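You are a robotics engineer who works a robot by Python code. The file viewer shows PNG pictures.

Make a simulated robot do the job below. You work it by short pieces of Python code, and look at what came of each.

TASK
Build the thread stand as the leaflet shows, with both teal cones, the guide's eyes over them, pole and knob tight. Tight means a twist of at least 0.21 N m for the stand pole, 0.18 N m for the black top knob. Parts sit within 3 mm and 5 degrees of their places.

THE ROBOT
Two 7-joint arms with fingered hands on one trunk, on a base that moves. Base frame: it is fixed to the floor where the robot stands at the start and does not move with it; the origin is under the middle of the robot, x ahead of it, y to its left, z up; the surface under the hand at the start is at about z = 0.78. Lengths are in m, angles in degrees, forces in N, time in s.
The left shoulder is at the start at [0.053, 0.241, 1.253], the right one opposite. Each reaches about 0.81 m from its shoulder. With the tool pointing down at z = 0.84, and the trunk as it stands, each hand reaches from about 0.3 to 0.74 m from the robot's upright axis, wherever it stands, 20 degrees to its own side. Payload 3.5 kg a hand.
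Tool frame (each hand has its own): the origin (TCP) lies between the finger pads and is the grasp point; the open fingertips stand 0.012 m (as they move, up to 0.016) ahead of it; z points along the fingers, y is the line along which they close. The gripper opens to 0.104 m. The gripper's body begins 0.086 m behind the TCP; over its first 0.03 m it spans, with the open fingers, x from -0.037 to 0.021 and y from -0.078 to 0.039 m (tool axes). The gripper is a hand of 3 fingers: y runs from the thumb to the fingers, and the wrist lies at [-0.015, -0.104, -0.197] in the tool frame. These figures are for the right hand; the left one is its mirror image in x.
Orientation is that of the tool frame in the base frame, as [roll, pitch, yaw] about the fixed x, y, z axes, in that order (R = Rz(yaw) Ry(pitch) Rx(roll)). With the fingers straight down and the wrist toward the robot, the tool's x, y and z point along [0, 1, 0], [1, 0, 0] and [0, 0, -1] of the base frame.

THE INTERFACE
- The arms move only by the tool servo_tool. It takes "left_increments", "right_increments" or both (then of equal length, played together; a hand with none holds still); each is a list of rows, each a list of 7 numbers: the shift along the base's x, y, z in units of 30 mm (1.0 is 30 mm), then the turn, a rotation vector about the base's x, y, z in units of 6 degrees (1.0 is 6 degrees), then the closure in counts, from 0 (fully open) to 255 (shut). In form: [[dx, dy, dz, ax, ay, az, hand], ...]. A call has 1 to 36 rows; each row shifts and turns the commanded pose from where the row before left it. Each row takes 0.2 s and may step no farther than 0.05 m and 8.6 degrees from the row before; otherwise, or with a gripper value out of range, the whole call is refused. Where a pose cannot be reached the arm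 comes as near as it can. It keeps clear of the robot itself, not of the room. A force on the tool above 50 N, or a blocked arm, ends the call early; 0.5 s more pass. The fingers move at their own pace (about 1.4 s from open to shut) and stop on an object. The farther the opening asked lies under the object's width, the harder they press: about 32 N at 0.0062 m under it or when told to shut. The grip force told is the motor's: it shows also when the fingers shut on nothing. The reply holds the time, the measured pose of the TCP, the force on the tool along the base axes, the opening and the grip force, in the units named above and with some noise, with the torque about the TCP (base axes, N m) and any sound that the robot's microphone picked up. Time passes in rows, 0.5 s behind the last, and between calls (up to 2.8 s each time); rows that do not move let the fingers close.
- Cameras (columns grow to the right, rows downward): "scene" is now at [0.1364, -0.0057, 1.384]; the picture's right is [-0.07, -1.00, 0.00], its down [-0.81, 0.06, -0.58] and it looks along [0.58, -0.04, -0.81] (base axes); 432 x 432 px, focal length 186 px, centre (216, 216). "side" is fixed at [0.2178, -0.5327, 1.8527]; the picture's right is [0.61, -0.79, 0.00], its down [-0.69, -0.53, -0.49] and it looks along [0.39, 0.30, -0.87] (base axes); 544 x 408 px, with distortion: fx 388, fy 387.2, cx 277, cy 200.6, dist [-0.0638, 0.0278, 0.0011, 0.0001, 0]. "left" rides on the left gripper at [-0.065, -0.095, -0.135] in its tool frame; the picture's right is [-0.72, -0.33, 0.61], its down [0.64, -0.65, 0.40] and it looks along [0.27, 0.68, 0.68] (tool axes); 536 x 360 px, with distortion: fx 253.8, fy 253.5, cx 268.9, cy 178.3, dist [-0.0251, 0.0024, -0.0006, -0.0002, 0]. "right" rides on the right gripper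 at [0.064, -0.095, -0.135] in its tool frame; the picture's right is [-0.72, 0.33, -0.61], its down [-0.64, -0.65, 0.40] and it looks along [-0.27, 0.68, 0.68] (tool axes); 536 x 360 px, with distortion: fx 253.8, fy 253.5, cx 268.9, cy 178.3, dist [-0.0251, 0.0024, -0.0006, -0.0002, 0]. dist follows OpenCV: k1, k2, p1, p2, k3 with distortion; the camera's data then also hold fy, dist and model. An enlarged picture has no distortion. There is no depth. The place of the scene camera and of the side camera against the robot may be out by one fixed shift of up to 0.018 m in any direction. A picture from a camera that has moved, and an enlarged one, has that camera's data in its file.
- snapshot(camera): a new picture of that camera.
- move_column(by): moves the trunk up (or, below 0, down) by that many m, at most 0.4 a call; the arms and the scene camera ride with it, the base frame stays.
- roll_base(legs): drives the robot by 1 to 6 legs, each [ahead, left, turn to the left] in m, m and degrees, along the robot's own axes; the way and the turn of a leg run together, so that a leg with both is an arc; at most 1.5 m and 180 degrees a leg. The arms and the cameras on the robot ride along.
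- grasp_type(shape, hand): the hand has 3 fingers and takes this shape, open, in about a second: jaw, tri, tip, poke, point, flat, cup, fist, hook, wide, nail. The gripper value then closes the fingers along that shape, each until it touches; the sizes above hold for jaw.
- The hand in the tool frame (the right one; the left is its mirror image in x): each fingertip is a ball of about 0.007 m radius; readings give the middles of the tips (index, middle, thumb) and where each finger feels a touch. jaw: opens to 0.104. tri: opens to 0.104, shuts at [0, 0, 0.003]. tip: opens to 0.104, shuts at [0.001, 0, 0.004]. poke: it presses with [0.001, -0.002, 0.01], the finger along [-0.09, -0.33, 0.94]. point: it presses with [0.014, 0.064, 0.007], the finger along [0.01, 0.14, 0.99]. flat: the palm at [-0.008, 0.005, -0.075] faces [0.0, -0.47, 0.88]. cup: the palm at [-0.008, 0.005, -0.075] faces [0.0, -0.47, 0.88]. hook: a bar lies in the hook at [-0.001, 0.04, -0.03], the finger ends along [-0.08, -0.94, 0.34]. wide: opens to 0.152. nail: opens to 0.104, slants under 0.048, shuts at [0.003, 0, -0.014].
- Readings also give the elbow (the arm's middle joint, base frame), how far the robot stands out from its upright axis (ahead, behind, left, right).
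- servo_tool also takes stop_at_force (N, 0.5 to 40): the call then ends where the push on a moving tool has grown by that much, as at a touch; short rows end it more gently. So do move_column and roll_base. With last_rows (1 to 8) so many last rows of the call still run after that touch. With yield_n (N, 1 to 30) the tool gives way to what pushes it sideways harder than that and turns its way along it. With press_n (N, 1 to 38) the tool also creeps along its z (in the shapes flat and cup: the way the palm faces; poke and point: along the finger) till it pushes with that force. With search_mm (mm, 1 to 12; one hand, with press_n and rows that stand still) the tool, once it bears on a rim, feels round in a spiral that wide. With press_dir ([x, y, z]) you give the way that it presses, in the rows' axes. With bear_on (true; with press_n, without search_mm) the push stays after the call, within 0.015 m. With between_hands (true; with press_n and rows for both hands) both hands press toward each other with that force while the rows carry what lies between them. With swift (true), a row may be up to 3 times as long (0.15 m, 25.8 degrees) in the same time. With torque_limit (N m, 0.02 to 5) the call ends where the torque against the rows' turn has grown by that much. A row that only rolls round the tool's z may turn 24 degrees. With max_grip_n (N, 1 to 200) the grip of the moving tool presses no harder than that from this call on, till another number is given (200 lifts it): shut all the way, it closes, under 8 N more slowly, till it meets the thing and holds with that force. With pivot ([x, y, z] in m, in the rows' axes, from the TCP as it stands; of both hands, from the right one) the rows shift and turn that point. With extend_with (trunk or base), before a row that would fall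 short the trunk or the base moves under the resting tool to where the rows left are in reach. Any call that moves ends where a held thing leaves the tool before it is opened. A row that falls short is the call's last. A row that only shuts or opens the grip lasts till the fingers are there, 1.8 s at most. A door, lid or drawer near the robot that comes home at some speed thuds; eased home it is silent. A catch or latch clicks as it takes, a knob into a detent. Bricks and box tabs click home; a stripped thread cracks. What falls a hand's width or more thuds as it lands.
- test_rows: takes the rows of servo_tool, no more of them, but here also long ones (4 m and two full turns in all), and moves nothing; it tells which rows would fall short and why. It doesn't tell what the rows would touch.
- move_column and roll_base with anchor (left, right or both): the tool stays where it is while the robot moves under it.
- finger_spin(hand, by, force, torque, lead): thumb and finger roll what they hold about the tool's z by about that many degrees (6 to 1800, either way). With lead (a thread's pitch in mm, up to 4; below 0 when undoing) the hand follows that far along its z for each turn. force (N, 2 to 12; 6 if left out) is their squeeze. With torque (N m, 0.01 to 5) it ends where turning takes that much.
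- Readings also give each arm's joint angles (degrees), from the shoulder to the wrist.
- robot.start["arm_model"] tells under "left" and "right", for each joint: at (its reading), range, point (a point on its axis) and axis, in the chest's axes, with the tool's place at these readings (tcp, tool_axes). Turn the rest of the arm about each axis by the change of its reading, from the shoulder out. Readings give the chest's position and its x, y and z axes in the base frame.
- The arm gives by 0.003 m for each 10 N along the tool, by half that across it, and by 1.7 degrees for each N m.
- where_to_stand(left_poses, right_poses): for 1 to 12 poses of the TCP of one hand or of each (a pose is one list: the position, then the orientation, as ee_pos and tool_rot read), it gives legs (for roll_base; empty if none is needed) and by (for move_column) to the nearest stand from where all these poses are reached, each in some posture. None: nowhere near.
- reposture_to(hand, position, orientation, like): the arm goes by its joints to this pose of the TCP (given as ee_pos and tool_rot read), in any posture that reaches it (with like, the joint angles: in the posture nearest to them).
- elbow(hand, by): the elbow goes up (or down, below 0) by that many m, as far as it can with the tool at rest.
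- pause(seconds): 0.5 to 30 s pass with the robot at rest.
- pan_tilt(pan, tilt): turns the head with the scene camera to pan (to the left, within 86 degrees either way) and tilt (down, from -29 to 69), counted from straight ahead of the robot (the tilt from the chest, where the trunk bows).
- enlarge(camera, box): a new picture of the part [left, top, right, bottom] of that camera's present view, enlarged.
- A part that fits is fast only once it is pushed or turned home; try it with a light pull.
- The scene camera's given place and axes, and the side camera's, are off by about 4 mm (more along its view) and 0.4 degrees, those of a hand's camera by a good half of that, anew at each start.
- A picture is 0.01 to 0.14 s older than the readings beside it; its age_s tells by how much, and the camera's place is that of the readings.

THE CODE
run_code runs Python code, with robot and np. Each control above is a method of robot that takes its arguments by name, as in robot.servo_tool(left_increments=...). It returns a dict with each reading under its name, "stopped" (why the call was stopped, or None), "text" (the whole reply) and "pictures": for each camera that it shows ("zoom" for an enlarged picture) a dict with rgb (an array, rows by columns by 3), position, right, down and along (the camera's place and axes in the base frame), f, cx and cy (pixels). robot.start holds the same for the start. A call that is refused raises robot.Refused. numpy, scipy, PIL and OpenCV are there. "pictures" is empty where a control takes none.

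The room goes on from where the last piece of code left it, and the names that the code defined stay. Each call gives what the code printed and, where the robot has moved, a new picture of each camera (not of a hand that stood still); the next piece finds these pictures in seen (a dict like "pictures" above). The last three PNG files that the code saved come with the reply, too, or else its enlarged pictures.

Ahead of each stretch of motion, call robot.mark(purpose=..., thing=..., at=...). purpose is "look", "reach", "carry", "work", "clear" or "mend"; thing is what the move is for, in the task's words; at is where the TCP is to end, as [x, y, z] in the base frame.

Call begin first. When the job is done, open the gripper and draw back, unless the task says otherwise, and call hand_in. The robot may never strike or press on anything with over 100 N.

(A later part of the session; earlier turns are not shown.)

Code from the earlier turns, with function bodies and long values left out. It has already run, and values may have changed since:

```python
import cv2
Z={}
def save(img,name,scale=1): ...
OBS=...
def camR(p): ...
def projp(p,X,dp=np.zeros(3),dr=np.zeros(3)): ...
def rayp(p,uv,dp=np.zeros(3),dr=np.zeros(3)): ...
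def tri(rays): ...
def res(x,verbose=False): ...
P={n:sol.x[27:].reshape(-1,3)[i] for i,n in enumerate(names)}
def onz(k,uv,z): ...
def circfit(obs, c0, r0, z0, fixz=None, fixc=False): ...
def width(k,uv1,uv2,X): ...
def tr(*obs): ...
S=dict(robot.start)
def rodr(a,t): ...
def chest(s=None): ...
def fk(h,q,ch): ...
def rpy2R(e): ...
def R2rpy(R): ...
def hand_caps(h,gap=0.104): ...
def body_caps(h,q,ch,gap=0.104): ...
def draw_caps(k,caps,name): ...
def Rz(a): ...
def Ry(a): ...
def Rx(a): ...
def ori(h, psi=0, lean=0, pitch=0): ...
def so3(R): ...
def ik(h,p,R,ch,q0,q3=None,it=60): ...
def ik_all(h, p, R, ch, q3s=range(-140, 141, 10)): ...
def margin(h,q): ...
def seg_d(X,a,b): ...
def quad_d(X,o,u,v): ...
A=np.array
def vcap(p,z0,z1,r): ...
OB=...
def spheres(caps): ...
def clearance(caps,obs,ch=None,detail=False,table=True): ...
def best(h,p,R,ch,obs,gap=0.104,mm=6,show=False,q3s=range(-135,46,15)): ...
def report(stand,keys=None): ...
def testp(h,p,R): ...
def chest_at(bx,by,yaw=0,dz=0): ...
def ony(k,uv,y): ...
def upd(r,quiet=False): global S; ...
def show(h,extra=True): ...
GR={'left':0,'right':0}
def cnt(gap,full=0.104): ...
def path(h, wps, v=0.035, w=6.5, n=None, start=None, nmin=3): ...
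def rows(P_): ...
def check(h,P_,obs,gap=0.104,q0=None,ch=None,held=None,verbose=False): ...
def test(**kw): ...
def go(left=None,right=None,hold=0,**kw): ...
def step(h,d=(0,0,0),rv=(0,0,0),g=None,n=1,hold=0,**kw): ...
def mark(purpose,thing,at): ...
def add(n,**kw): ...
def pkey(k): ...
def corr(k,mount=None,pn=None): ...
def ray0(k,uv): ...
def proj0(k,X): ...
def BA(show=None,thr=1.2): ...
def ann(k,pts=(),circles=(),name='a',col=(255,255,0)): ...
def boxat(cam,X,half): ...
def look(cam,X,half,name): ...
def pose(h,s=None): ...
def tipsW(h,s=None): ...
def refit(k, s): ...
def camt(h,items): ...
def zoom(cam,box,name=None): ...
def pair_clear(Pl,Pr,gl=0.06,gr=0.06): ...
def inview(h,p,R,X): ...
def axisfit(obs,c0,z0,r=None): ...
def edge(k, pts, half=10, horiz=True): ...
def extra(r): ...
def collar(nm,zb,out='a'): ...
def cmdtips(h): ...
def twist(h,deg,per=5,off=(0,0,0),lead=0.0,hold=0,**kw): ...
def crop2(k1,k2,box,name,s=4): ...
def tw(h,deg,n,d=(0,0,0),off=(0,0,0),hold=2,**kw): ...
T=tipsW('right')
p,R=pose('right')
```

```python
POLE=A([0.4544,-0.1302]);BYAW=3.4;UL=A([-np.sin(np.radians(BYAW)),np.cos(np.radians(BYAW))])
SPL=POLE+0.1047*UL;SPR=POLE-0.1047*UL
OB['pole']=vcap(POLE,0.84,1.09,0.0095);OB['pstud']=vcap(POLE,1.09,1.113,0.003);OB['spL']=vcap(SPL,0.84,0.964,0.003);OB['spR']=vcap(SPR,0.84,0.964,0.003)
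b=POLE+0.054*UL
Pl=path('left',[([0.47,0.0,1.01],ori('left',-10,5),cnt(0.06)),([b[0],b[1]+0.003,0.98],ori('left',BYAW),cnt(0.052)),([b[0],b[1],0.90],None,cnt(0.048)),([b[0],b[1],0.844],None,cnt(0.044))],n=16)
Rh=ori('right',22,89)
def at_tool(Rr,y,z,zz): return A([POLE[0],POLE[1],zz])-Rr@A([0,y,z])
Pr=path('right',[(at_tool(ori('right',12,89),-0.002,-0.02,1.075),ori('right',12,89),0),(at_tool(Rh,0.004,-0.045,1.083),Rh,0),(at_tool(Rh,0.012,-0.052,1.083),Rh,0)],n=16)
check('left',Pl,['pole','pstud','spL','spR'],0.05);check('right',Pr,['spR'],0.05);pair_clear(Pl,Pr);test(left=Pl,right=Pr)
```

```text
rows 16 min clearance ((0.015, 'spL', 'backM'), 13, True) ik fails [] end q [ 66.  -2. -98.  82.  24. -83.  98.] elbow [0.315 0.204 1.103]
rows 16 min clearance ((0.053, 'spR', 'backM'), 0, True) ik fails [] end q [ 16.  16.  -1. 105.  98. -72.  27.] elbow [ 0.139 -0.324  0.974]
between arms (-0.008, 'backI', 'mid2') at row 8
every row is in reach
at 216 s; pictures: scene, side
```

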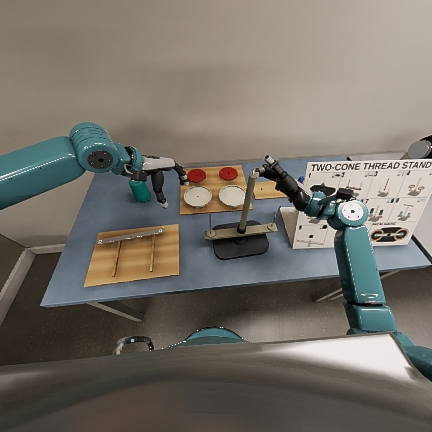

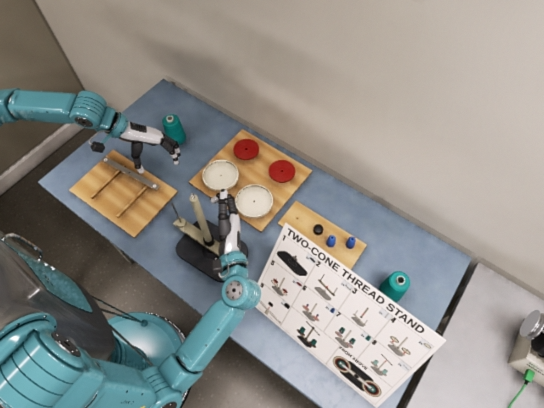

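```python
p,R=pose('right');pair_clear(Pl,[(p,R,0)]*len(Pl))
mark('reach','cross arm, to steady the stand',[b[0],b[1],0.844])
r=go(left=Pl,hold=1)
p,R=pose('left');print(p,b)
T=tipsW('left')
look('left',p,0.04,'l_v3');ann('l_v3',[],[(t,0.007) for t in T],'a')
```

```text
between arms (0.029, 'flange', 'th2') at row 11
left p [0.4504, -0.0778, 0.8448] rot [-179.6, 0.0, 93.2] F [0.2, -0.4, 0.3] T [-0.01, -0.02, 0.03] gap 0.0447 grip 0.2
   q [65.4, -1.6, -97.1, 82.2, 23.8, -83.5, 96.6] elbow [0.3103, 0.202, 1.1025] tips [[-0.006, 0.0288, 0.0039], [0.0108, 0.0293, 0.0042], [0.0003, -0.0308, 0.003]] chest [0.034, 0.0001, 1.2548] t 219.3
  * left joints allow a turn about the tool's z of : [70.0, -50.0]
[ 0.4512 -0.077   0.8443] [ 0.4512 -0.0763]
at 219 s; pictures: scene, left, side, a.png
```

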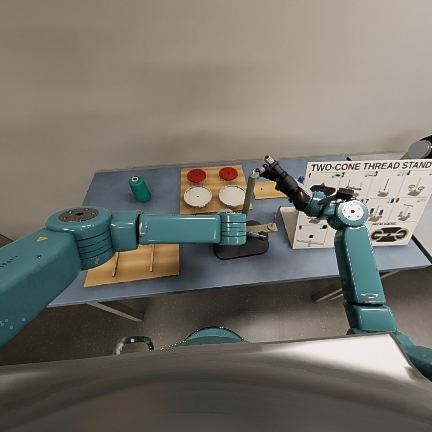

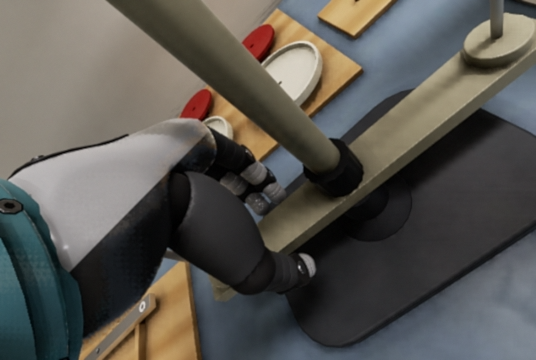

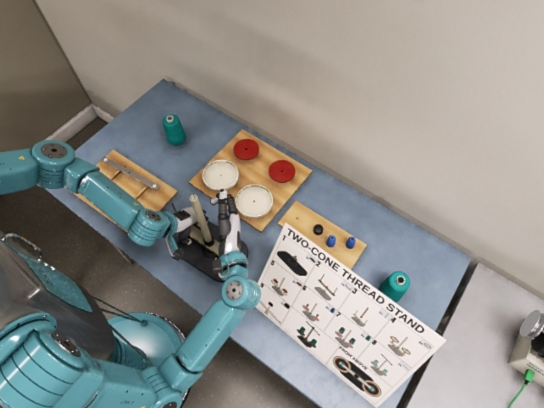

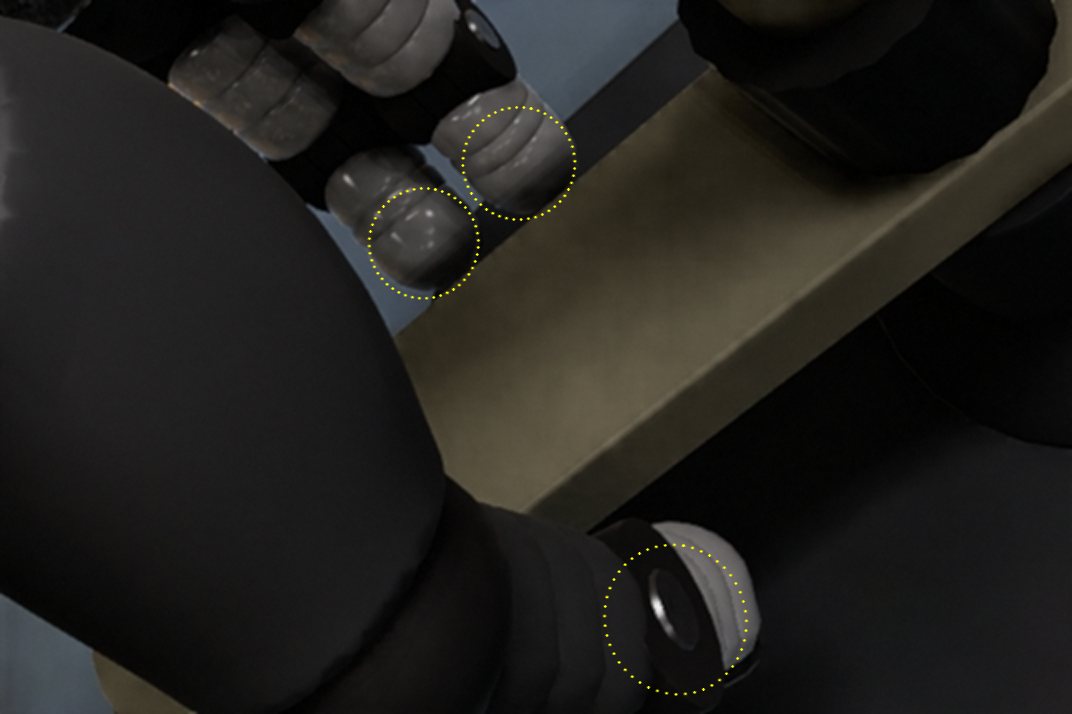

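```python
mark('work','cross arm, hold the stand steady',[b[0],b[1],0.843])
r=step('left',g=255,max_grip_n=200)
r=step('left',d=(0,0,-0.002),n=1,hold=2)
look('left',A([POLE[0],POLE[1],0.853]),0.025,'l_v4');im=Z['l_v4']['rgb'].astype(float);save(255*(im/255)**0.6,'a',2)
p,R=pose('left')
Pr=path('right',[(at_tool(ori('right',12,89),-0.002,-0.02,1.075),ori('right',12,89),0),(at_tool(Rh,0.004,-0.042,1.083),Rh,0),(at_tool(Rh,0.013,-0.050,1.083),Rh,0)],v=0.012)
pair_clear([(p,R,0)]*len(Pr),Pr)
mark('reach','stand pole, palm grip',list(Pr[-1][0]))
r=go(right=Pr,stop_at_force=4)
p,R=pose('right');print('pole in tool',R.T@(A([POLE[0],POLE[1],1.0969])-p))
T=tipsW('right')
look('side',A([POLE[0],POLE[1],1.08]),0.05,'s_v5');ann('s_v5',[],[(t,0.007) for t in T],'b')
look('scene',A([POLE[0],POLE[1],1.08]),0.05,'h_v5');ann('h_v5',[],[(t,0.007) for t in T],'c')
```

```text
left p [0.4507, -0.0774, 0.8445] rot [-179.7, 0.0, 93.3] F [1.0, 1.4, 0.1] T [0.0, -0.06, 0.04] gap 0.0227 grip 32.2
   q [65.4, -1.6, -97.1, 82.2, 23.7, -83.5, 96.7] elbow [0.3103, 0.202, 1.1025] tips [[-0.0056, 0.0187, 0.0042], [0.0107, 0.0188, 0.0032], [0.0002, -0.0194, 0.0015]] chest [0.0341, 0.0002, 1.2548] t 221.0
  * left_mean force : [0.45, -0.11, 0.04]
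  * left_touch : [[-0.0068, 0.0155, 0.0034], [0.0105, 0.0148, 0.0034], [-0.0008, -0.0155, 0.0015]]
  * right_mean force : [0.09, 0.02, 0.09]
  * left joints allow a turn about the tool's z of : [70.0, -50.0]
left p [0.4504, -0.0769, 0.842] rot [-180.0, -0.1, 93.3] F [-0.8, 0.8, 4.2] T [0.0, -0.01, 0.04] gap 0.0224 grip 32.0
   q [65.3, -1.7, -97.1, 82.0, 23.5, -83.5, 96.8] elbow [0.3113, 0.2053, 1.0992] tips [[-0.0071, 0.0174, 0.0044], [0.0106, 0.0193, 0.0039], [0.0002, -0.0209, 0.002]] chest [0.0336, 0.0002, 1.2549] t 221.7
  * left_mean force : [-0.57, 0.91, 3.48]
  * left_touch : [[-0.0069, 0.0148, 0.0036], [0.0115, 0.0149, 0.0049], [-0.0005, -0.015, 0.0022]]
  * right_mean force : [0.26, -0.24, -0.11]
  * left joints allow a turn about the tool's z of : [70.0, -50.0]
between arms (0.01, 'wrist', 'th2') at row 8
right p [0.4246, -0.085, 1.0828] rot [169.5, -89.0, 122.0] F [-0.1, 0.1, -0.1] T [0.02, -0.01, 0.01] gap 0.0397 grip 0.0
   q [16.4, 16.2, -0.8, 105.6, 97.7, -71.4, 27.0] elbow [0.1363, -0.3252, 0.9716] tips [[0.0083, 0.033, -0.0173], [-0.0114, 0.0373, -0.0113], [0.0492, 0.0483, -0.0427]] chest [0.0337, 0.0003, 1.2548] t 225.3
  * left_touch : [[-0.0069, 0.0146, 0.004], [0.0106, 0.0149, 0.0035], [0.0002, -0.0149, 0.0022]]
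  * right joints allow a turn about the tool's z of : [160.0, -100.0]
pole in tool [ 0.013   0.0112 -0.0531]
at 225 s; pictures: scene, right, left, side, a.png, b.png, c.png
```

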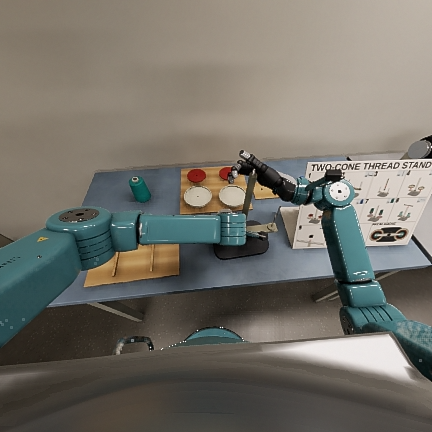

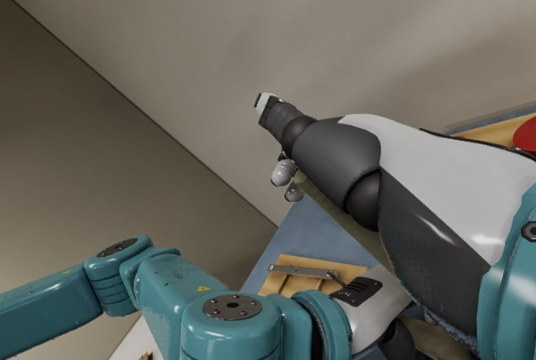

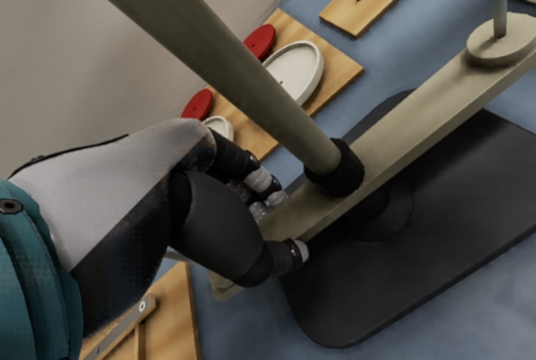

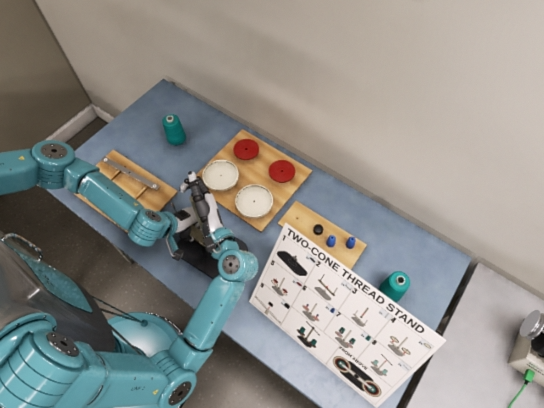

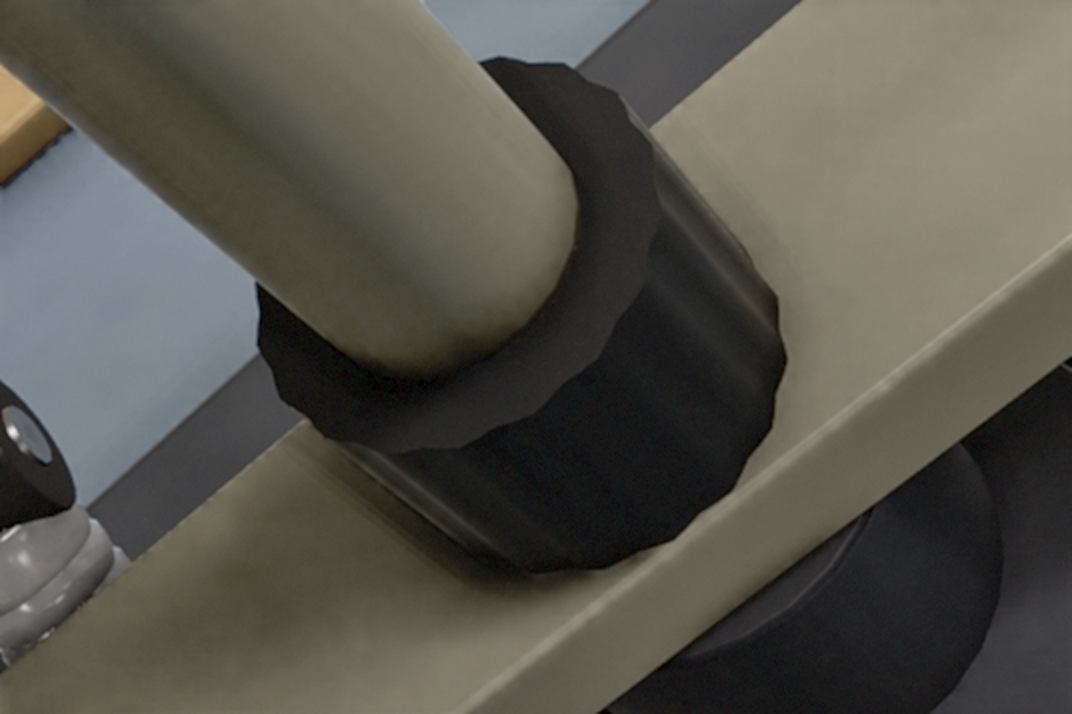

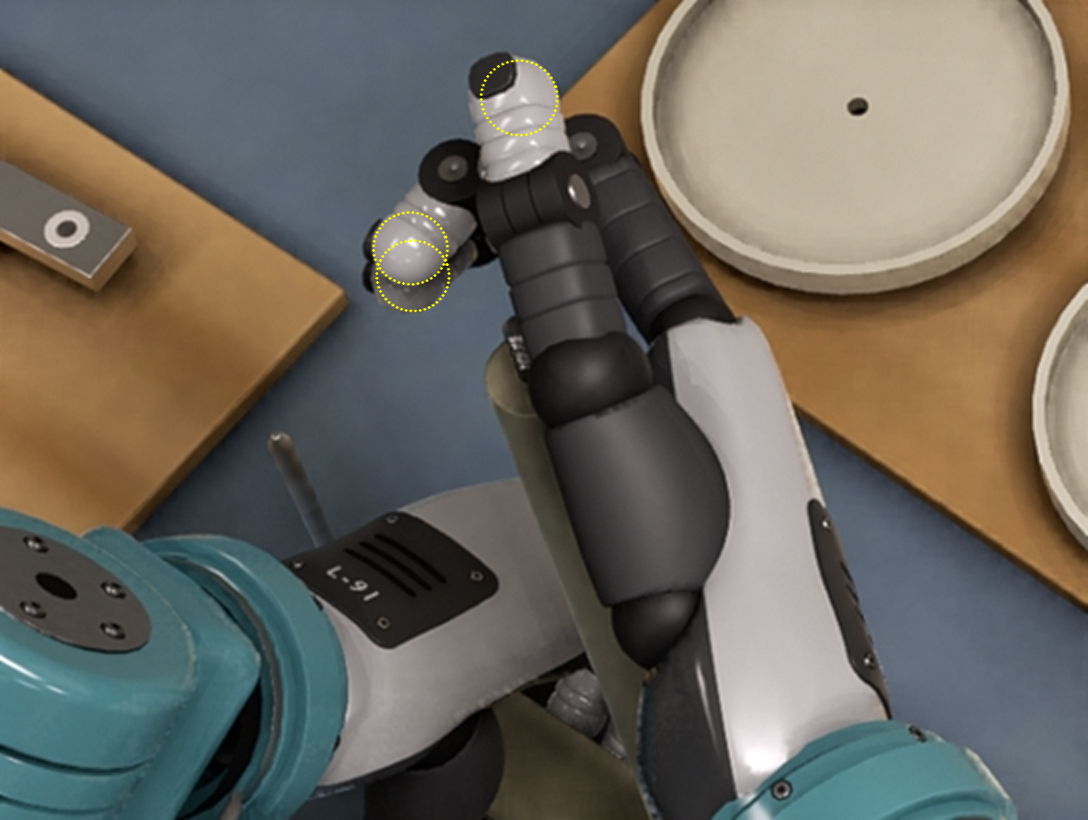

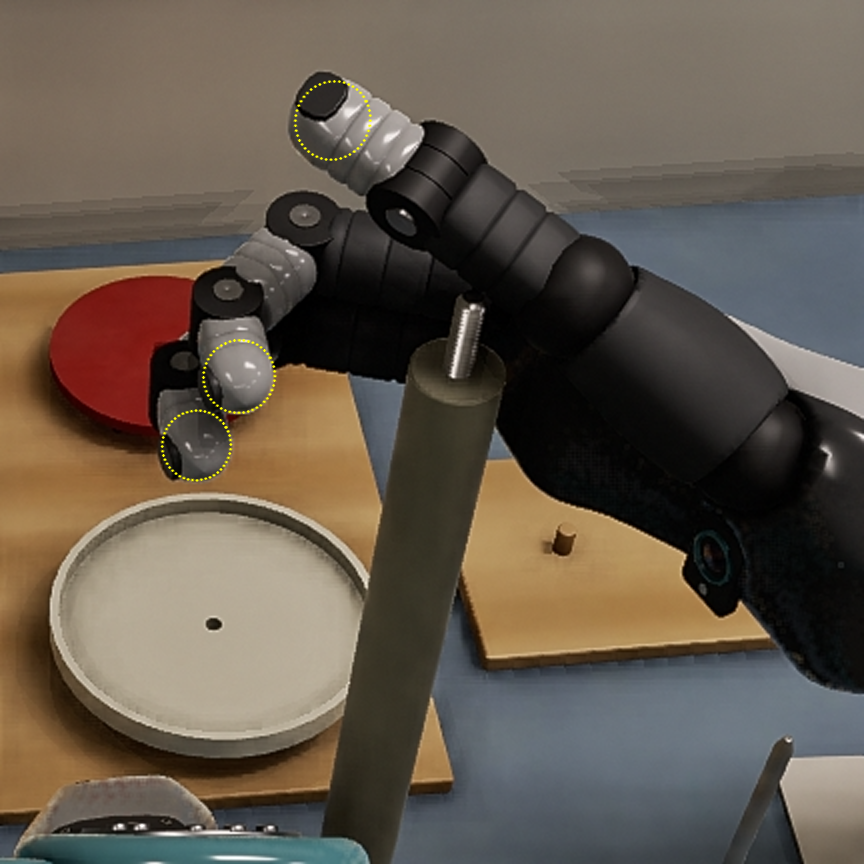

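```python
p,R=pose('right')
r=step('right',d=R@A([0,-0.47,0.88])*0.012,n=8,stop_at_force=2.5)
p,R=pose('right');print('pole in tool',R.T@(A([POLE[0],POLE[1],1.0969])-p))
T=tipsW('right')
look('side',A([POLE[0],POLE[1],1.08]),0.05,'s_v6');ann('s_v6',[],[(t,0.007) for t in T],'b')
look('scene',A([POLE[0],POLE[1],1.08]),0.05,'h_v6');ann('h_v6',[],[(t,0.007) for t in T],'c')
```

```text
STOPPED: stopped in row 4 (right hand): the force on the tool changed by as much as was asked; the commanded pose now lies on the row's line, as far along as the tool got
right p [0.4238, -0.0856, 1.0818] rot [169.1, -89.1, 122.4] F [0.2, 0.0, 0.0] T [0.05, 0.03, 0.02] gap 0.0397 grip 0.1
   q [16.3, 16.2, -0.9, 105.8, 97.7, -71.4, 27.0] elbow [0.1355, -0.3268, 0.9726] tips [[0.0083, 0.033, -0.0173], [-0.0114, 0.0373, -0.0113], [0.049, 0.0488, -0.0421]] chest [0.0341, 0.0001, 1.2548] t 226.6
  * left_touch : [[-0.0072, 0.0152, 0.0037], [0.0109, 0.0146, 0.0025], [0.0002, -0.0151, 0.003]]
  * right_touch : [None, None, [0.03, 0.0129, -0.0568]]
  * right joints allow a turn about the tool's z of : [160.0, -100.0]
  * stopped in row 4 (right hand) : the force on the tool changed by as much as was asked; the commanded pose now lies on the row's line, as far along as the tool got
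pole in tool [ 0.0133  0.0118 -0.0537]
at 227 s; pictures: scene, side, b.png, c.png
```

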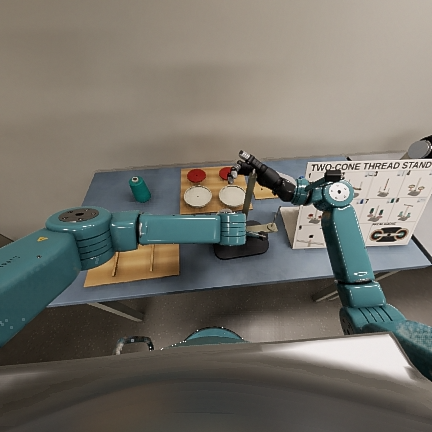

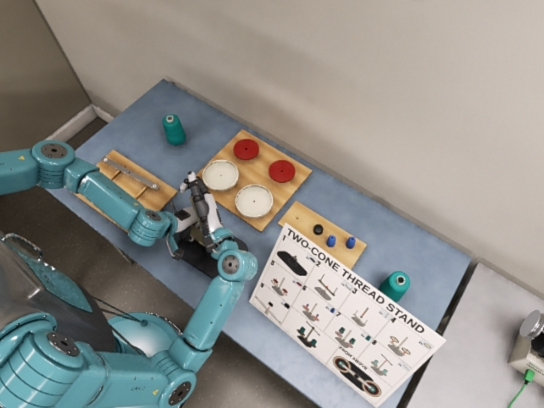

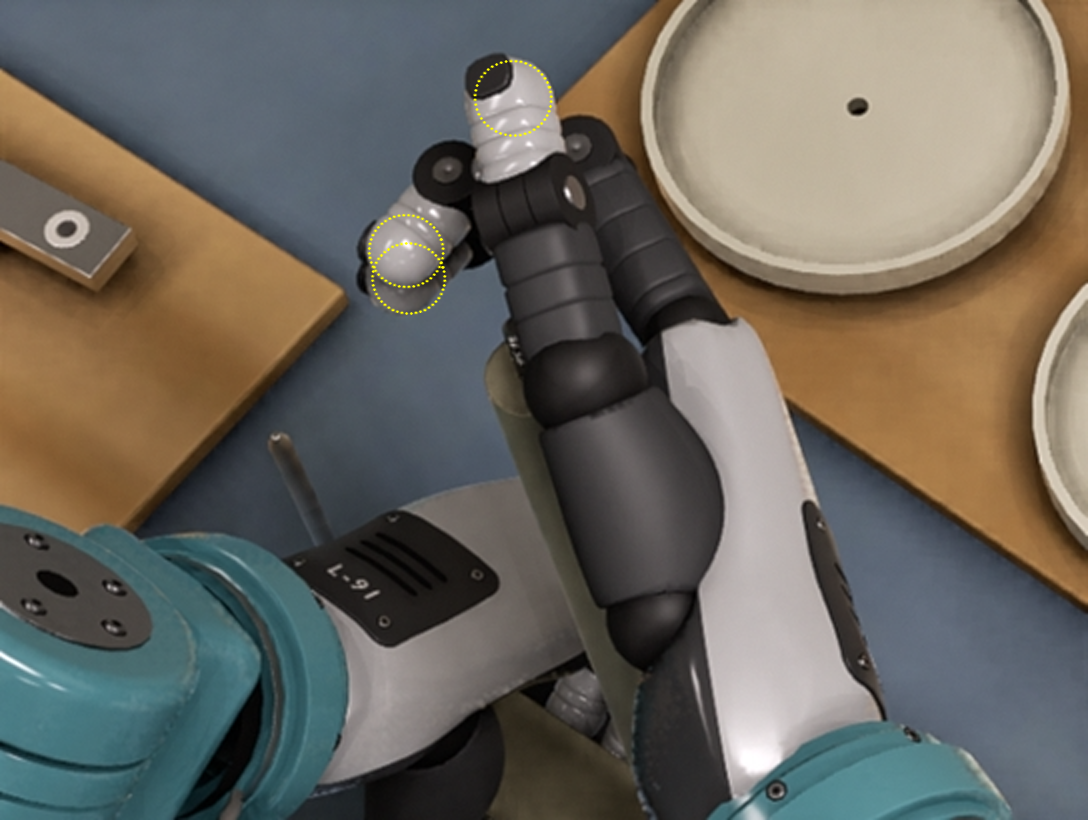

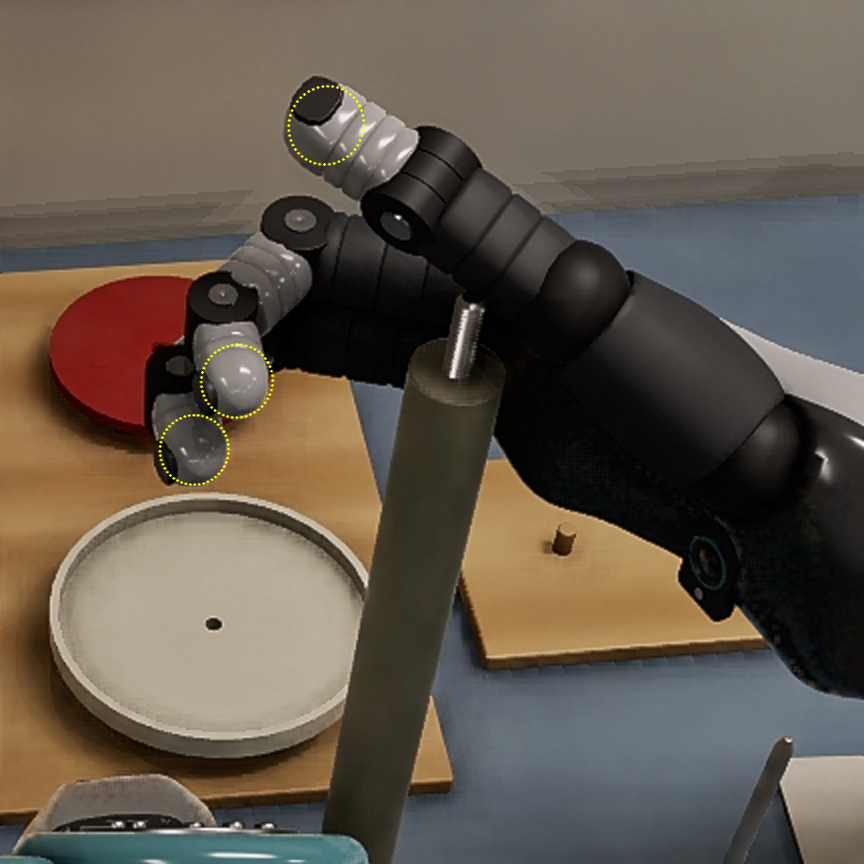

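```python
p,R=pose('right');dd=R@A([0,-0.47,0.88])
P_=[(p,R,0),(p+[0,0,0.002],R,0),(p+[0,0,0.0035]+dd*0.001,R,0)]+[(p+[0,0,0.0035]+dd*(0.001+0.0015*i),R,0) for i in range(1,8)]
r=go(right=P_,stop_at_force=3.5)
p,R=pose('right');print('pole in tool',R.T@(A([POLE[0],POLE[1],1.0969])-p))
T=tipsW('right')
look('scene',A([POLE[0],POLE[1],1.08]),0.05,'h_v7');ann('h_v7',[],[(t,0.007) for t in T],'c')
```

```text
STOPPED: stopped in row 9 (right hand): the force on the tool changed by as much as was asked; the commanded pose now lies on the row's line, as far along as the tool got
right p [0.4165, -0.0796, 1.0848] rot [162.5, -88.8, 129.0] F [-0.8, -0.2, 2.6] T [-0.13, -0.12, -0.08] gap 0.0397 grip 0.1
   q [15.1, 16.1, -1.2, 108.2, 96.9, -70.6, 28.1] elbow [0.1291, -0.3231, 0.9725] tips [[0.0083, 0.033, -0.0173], [-0.0114, 0.0373, -0.0113], [0.05, 0.0476, -0.0421]] chest [0.0337, 0.0001, 1.2548] t 228.8
  * left_touch : [[-0.0076, 0.0152, 0.0038], [0.0107, 0.0148, 0.0025], [0.0, -0.0157, 0.0024]]
  * right_touch : [None, None, [0.028, 0.0164, -0.0628]]
  * right joints allow a turn about the tool's z of : [160.0, -110.0]
  * stopped in row 9 (right hand) : the force on the tool changed by as much as was asked; the commanded pose now lies on the row's line, as far along as the tool got
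pole in tool [ 0.0102  0.0172 -0.0615]
at 229 s; pictures: scene, right, side, c.png
```

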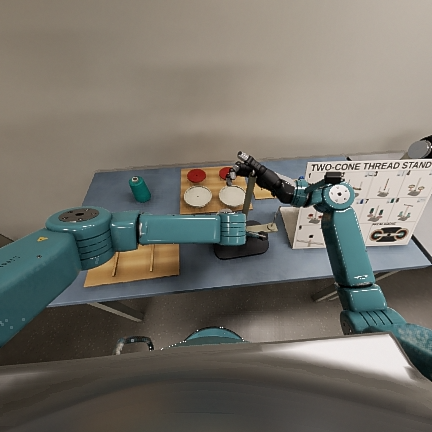

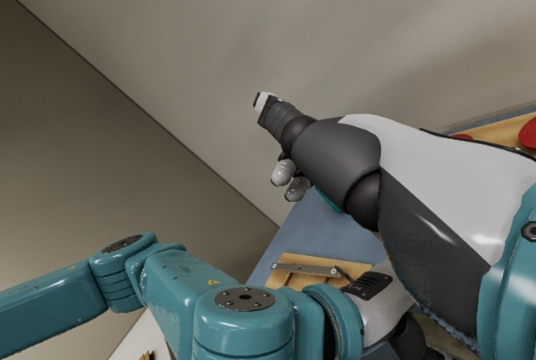

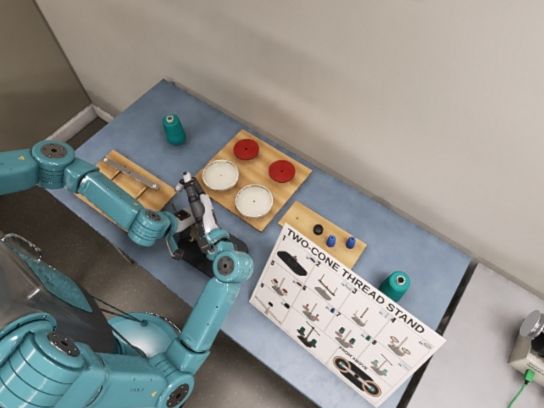

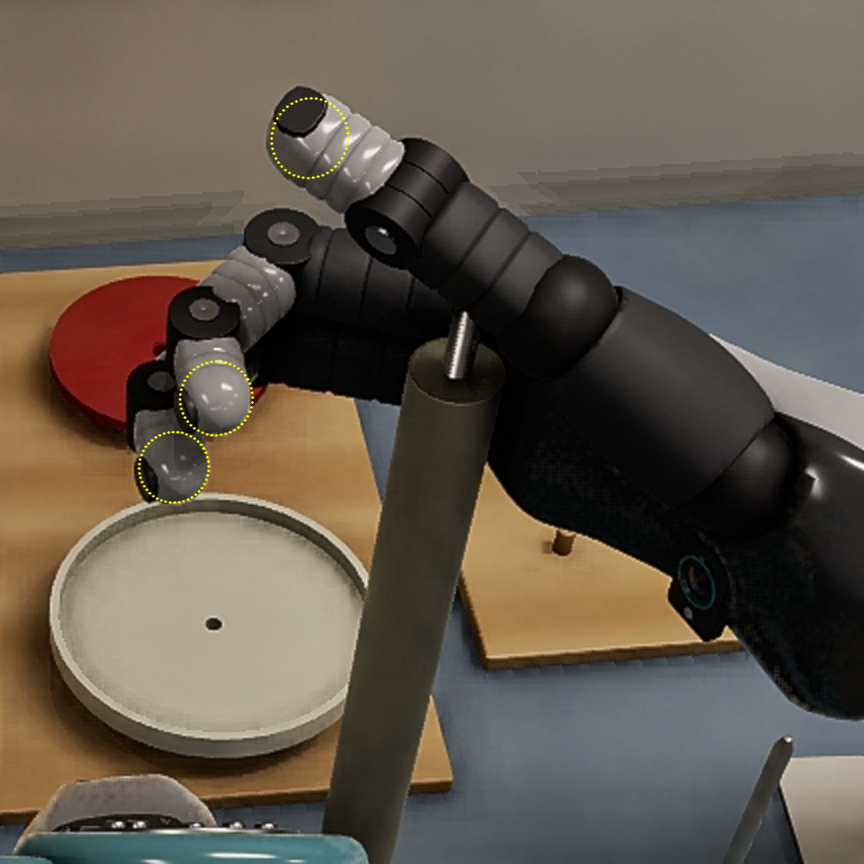

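```python
r=step('right',g=255,max_grip_n=7,hold=2)
T=tipsW('right')
look('scene',A([POLE[0],POLE[1],1.08]),0.05,'h_v8');ann('h_v8',[],[(t,0.007) for t in T],'c')
look('side',A([POLE[0],POLE[1],1.08]),0.05,'s_v8');ann('s_v8',[],[(t,0.007) for t in T],'b')
```

```text
right p [0.4168, -0.0796, 1.0848] rot [163.3, -88.6, 128.2] F [0.3, -1.3, 3.0] T [-0.16, -0.13, -0.03] gap 0.0082 grip 7.2
   q [15.2, 16.1, -1.2, 108.1, 96.9, -70.6, 27.9] elbow [0.1291, -0.3231, 0.9725] tips [[0.0069, 0.0075, -0.0412], [-0.0097, 0.0024, -0.0459], [0.0512, 0.0467, -0.0418]] chest [0.0338, 0.0001, 1.2548] t 230.6
  * left_mean force : [0.89, 0.48, 0.53]
  * left_touch : [[-0.0074, 0.0144, 0.0027], [0.011, 0.0145, 0.0032], [-0.0004, -0.0145, 0.0032]]
  * right_mean force : [-0.89, -0.76, 2.86]
  * right_touch : [[0.0102, 0.0261, -0.0638], [-0.0095, 0.0263, -0.0619], [0.0276, 0.0147, -0.0631]]
  * right joints allow a turn about the tool's z of : [160.0, -110.0]
at 231 s; pictures: scene, right, side, c.png, b.png
```

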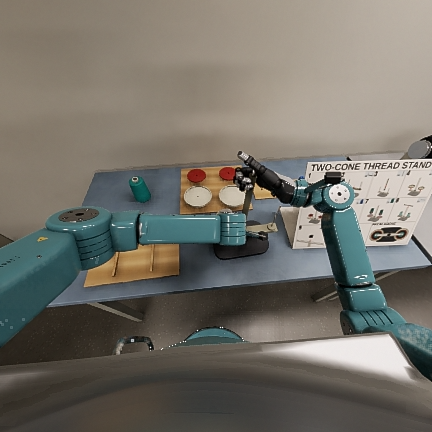

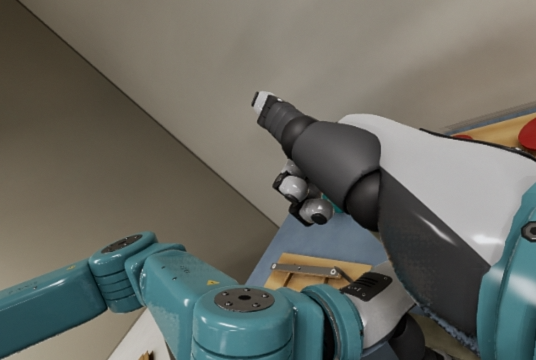

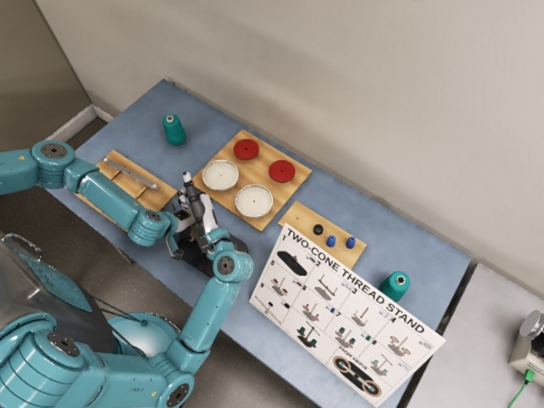

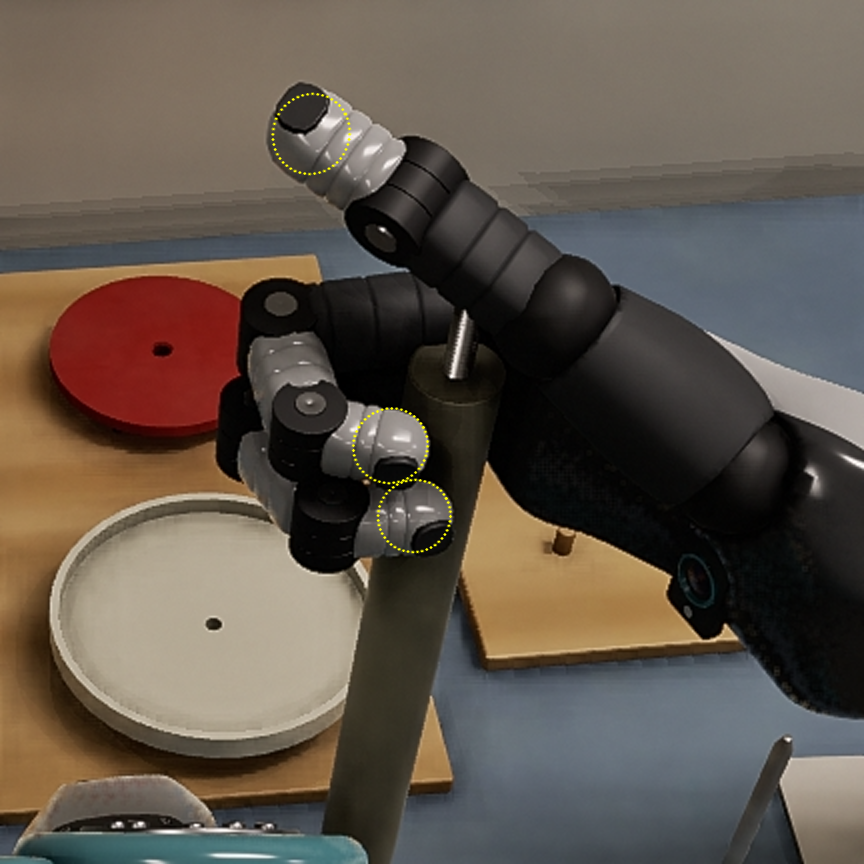

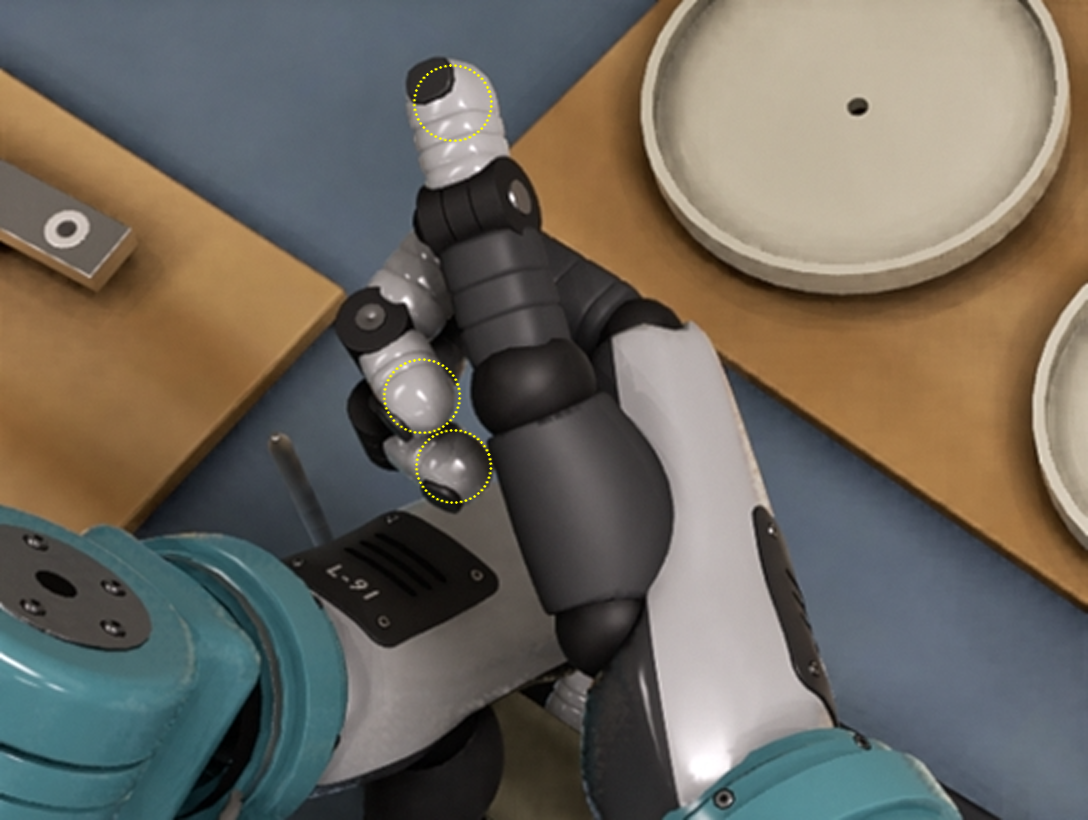

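```python
r=step('right',g=255,max_grip_n=16,hold=2)
T=tipsW('right')
look('scene',A([POLE[0],POLE[1],1.08]),0.05,'h_v9');ann('h_v9',[],[(t,0.007) for t in T],'c')
```

```text
right p [0.4156, -0.0787, 1.0847] rot [159.7, -88.7, 132.0] F [2.8, 1.4, 3.2] T [-0.15, -0.14, 0.11] gap 0.0028 grip 15.9
   q [15.4, 16.1, -1.3, 107.9, 97.0, -70.7, 27.8] elbow [0.1324, -0.3221, 0.9734] tips [[0.0082, 0.0043, -0.0487], [-0.0107, 0.0026, -0.0533], [0.0507, 0.0467, -0.0413]] chest [0.034, 0.0003, 1.2548] t 231.7
  * left_mean force : [0.28, 0.48, 0.6]
  * left_touch : [[-0.0073, 0.0155, 0.004], [0.0115, 0.014, 0.0031], [0.0001, -0.0152, 0.0033]]
  * right_mean force : [0.59, -0.18, 3.43]
  * right_touch : [[0.0098, 0.0265, -0.0639], [-0.01, 0.0265, -0.0624], [0.028, 0.0152, -0.0632]]
  * right joints allow a turn about the tool's z of : [160.0, -110.0]
at 232 s; pictures: scene, right, side, c.png
```

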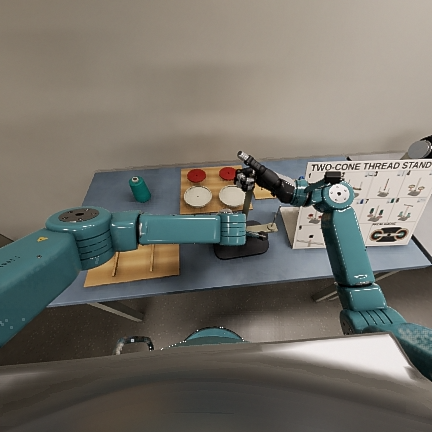

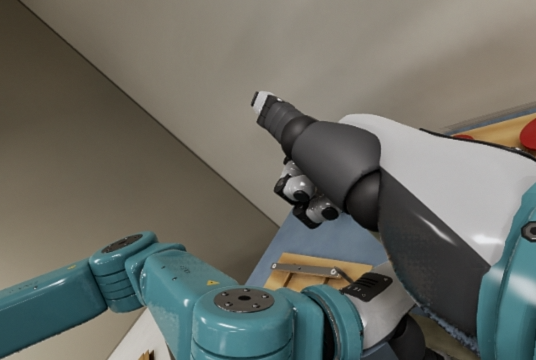

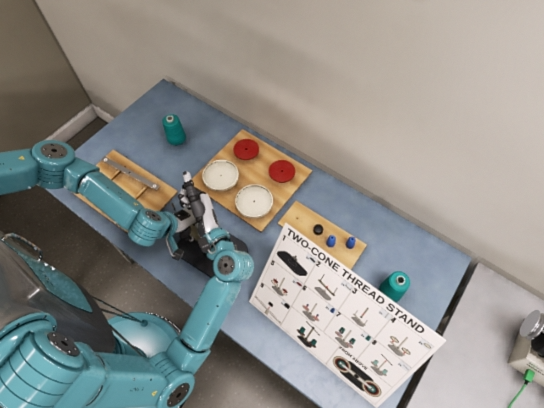

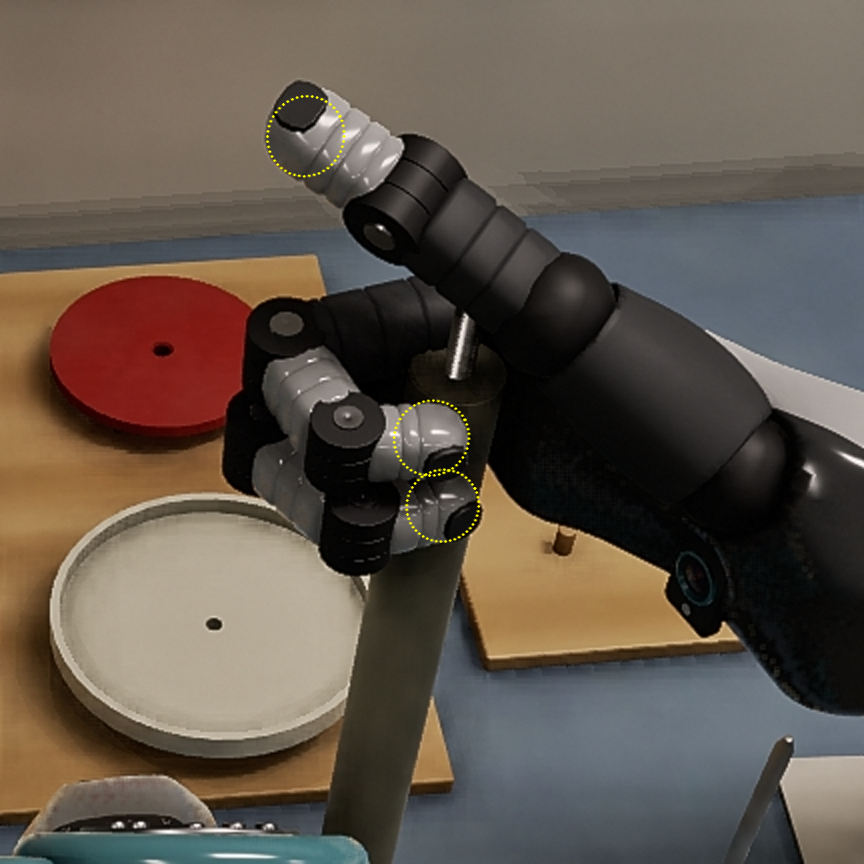

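```python
r=step('right',g=255,max_grip_n=200,hold=3)
T=tipsW('right')
look('scene',A([POLE[0],POLE[1],1.08]),0.05,'h_v10');ann('h_v10',[],[(t,0.007) for t in T],'c')
look('left',A([POLE[0],POLE[1],0.853]),0.025,'l_v10')
p,R=pose('right');print('pole in tool',R.T@(A([POLE[0],POLE[1],1.0969])-p))
```

```text
right p [0.4159, -0.0755, 1.0853] rot [161.0, -88.6, 131.1] F [3.9, 6.5, 3.5] T [-0.01, -0.36, 0.3] gap 0.0 grip 31.9
   q [15.7, 15.9, -1.6, 107.6, 97.0, -70.8, 27.6] elbow [0.132, -0.3205, 0.973] tips [[0.0076, 0.0024, -0.0582], [-0.0095, 0.0012, -0.0589], [0.0517, 0.0463, -0.041]] chest [0.0324, -0.0, 1.2548] t 233.1
  * left_mean force : [-0.16, -0.48, 0.63]
  * left_touch : [[-0.007, 0.0155, 0.0034], [0.0107, 0.0153, 0.003], [-0.0011, -0.0154, 0.0031]]
  * right_mean force : [2.41, 3.14, 3.38]
  * right_touch : [[0.0084, 0.0055, -0.0604], [-0.0099, 0.0248, -0.0624], [0.0278, 0.0131, -0.0655]]
  * right joints allow a turn about the tool's z of : [160.0, -110.0]
pole in tool [ 0.0096  0.0159 -0.0642]
at 233 s; pictures: scene, right, side, c.png
```

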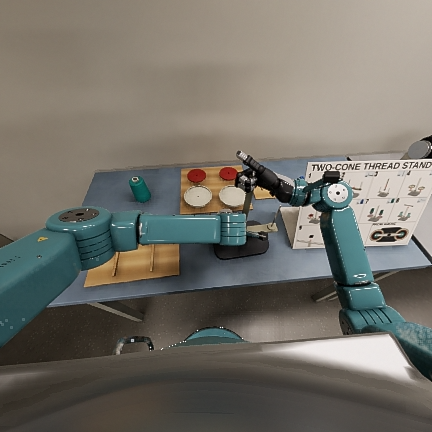

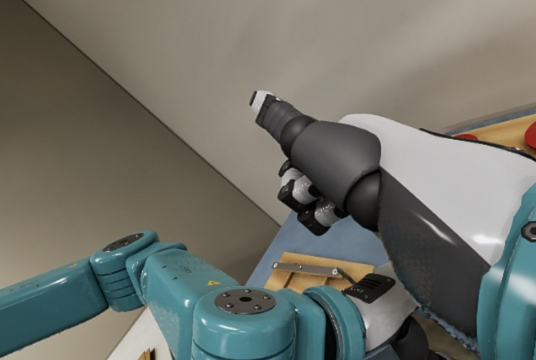

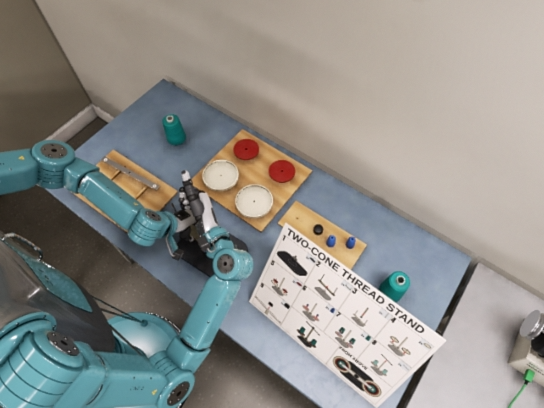

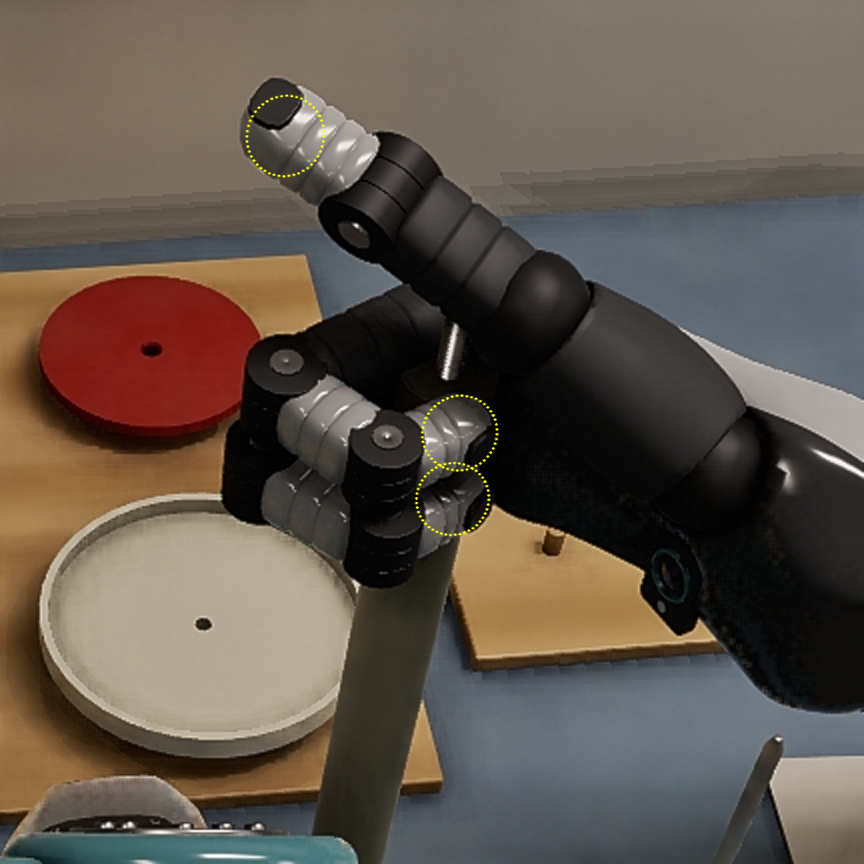

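```python
def axis_torque(h,c,s=None,mean=False):
    s=s or S;p,R=pose(h,s);F=A(s[h+'_mean force'] if mean else s[h+'_contact_force']);r_=A([c[0],c[1],0])-A([p[0],p[1],0])
    return s[h+'_ft_torque'][2]-(r_[0]*F[1]-r_[1]*F[0])
def flutes(k,c,z=0.8682,rr=(0.0128,0.0160)):
    # angular phase of the collar's outline on its top face, far side against the light ground
    img=Z[k]['rgb'].astype(np.float32).mean(2);th=np.radians(np.arange(0,360,1.0));rs=np.linspace(rr[0],rr[1],33)
    X=np.stack([c[0]+rs[:,None]*np.cos(th),c[1]+rs[:,None]*np.sin(th),np.full((33,360),z)],-1);uv=proj0(k,X)/2-0.5
    return cv2.remap(img,uv[...,0].astype(np.float32),uv[...,1].astype(np.float32),cv2.INTER_LINEAR)
mark('work','stand pole, tighten it',list(pose('right')[0]))
p,R=pose('right');off=R.T@(A([POLE[0],POLE[1],p[2]])-p)
r=tw('right',-12,4,d=(0.0008,0.0013,0.0003),off=off,hold=0)
print('axis torque',axis_torque('right',POLE));show('left',False)
look('left',A([POLE[0],POLE[1],0.853]),0.025,'l_v11')
def gam(k,g=0.55): return (255*(Z[k]['rgb']/255.)**g).astype(np.uint8)
save(np.vstack([gam('l_v10'),gam('l_v11')]),'a',1.6)
```

```text
right p [0.4298, -0.0673, 1.0861] rot [141.1, -89.0, 139.8] F [5.4, 8.6, 1.3] T [0.17, -0.3, 0.65] gap 0.0 grip 32.4
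   q [10.3, 13.2, -1.3, 114.8, 87.3, -60.9, 32.6] elbow [0.1074, -0.3069, 0.9629] tips [[0.0079, -0.0009, -0.0641], [-0.0093, -0.0012, -0.064], [0.0527, 0.0464, -0.0408]] chest [0.0326, 0.0001, 1.2548] t 234.3
  * left_touch : [[-0.0072, 0.0134, 0.0042], [0.011, 0.0142, 0.0035], [-0.0015, -0.0153, 0.0029]]
  * right_touch : [[0.0085, 0.022, -0.0623], [-0.0098, 0.0219, -0.0632], [0.0284, 0.0111, -0.067]]
  * right joints allow a turn about the tool's z of : [180.0, -170.0]
pose [ 0.4285 -0.0684  1.0868] psi 10.9
axis torque 0.09343962402283246
left p [0.4504, -0.0766, 0.8422] rot [-179.9, 0.1, 93.3] F [-0.9, -1.2, 0.4] T [0.02, 0.02, 0.01] gap 0.0225 grip 31.4
at 234 s; pictures: scene, right, side, a.png
```

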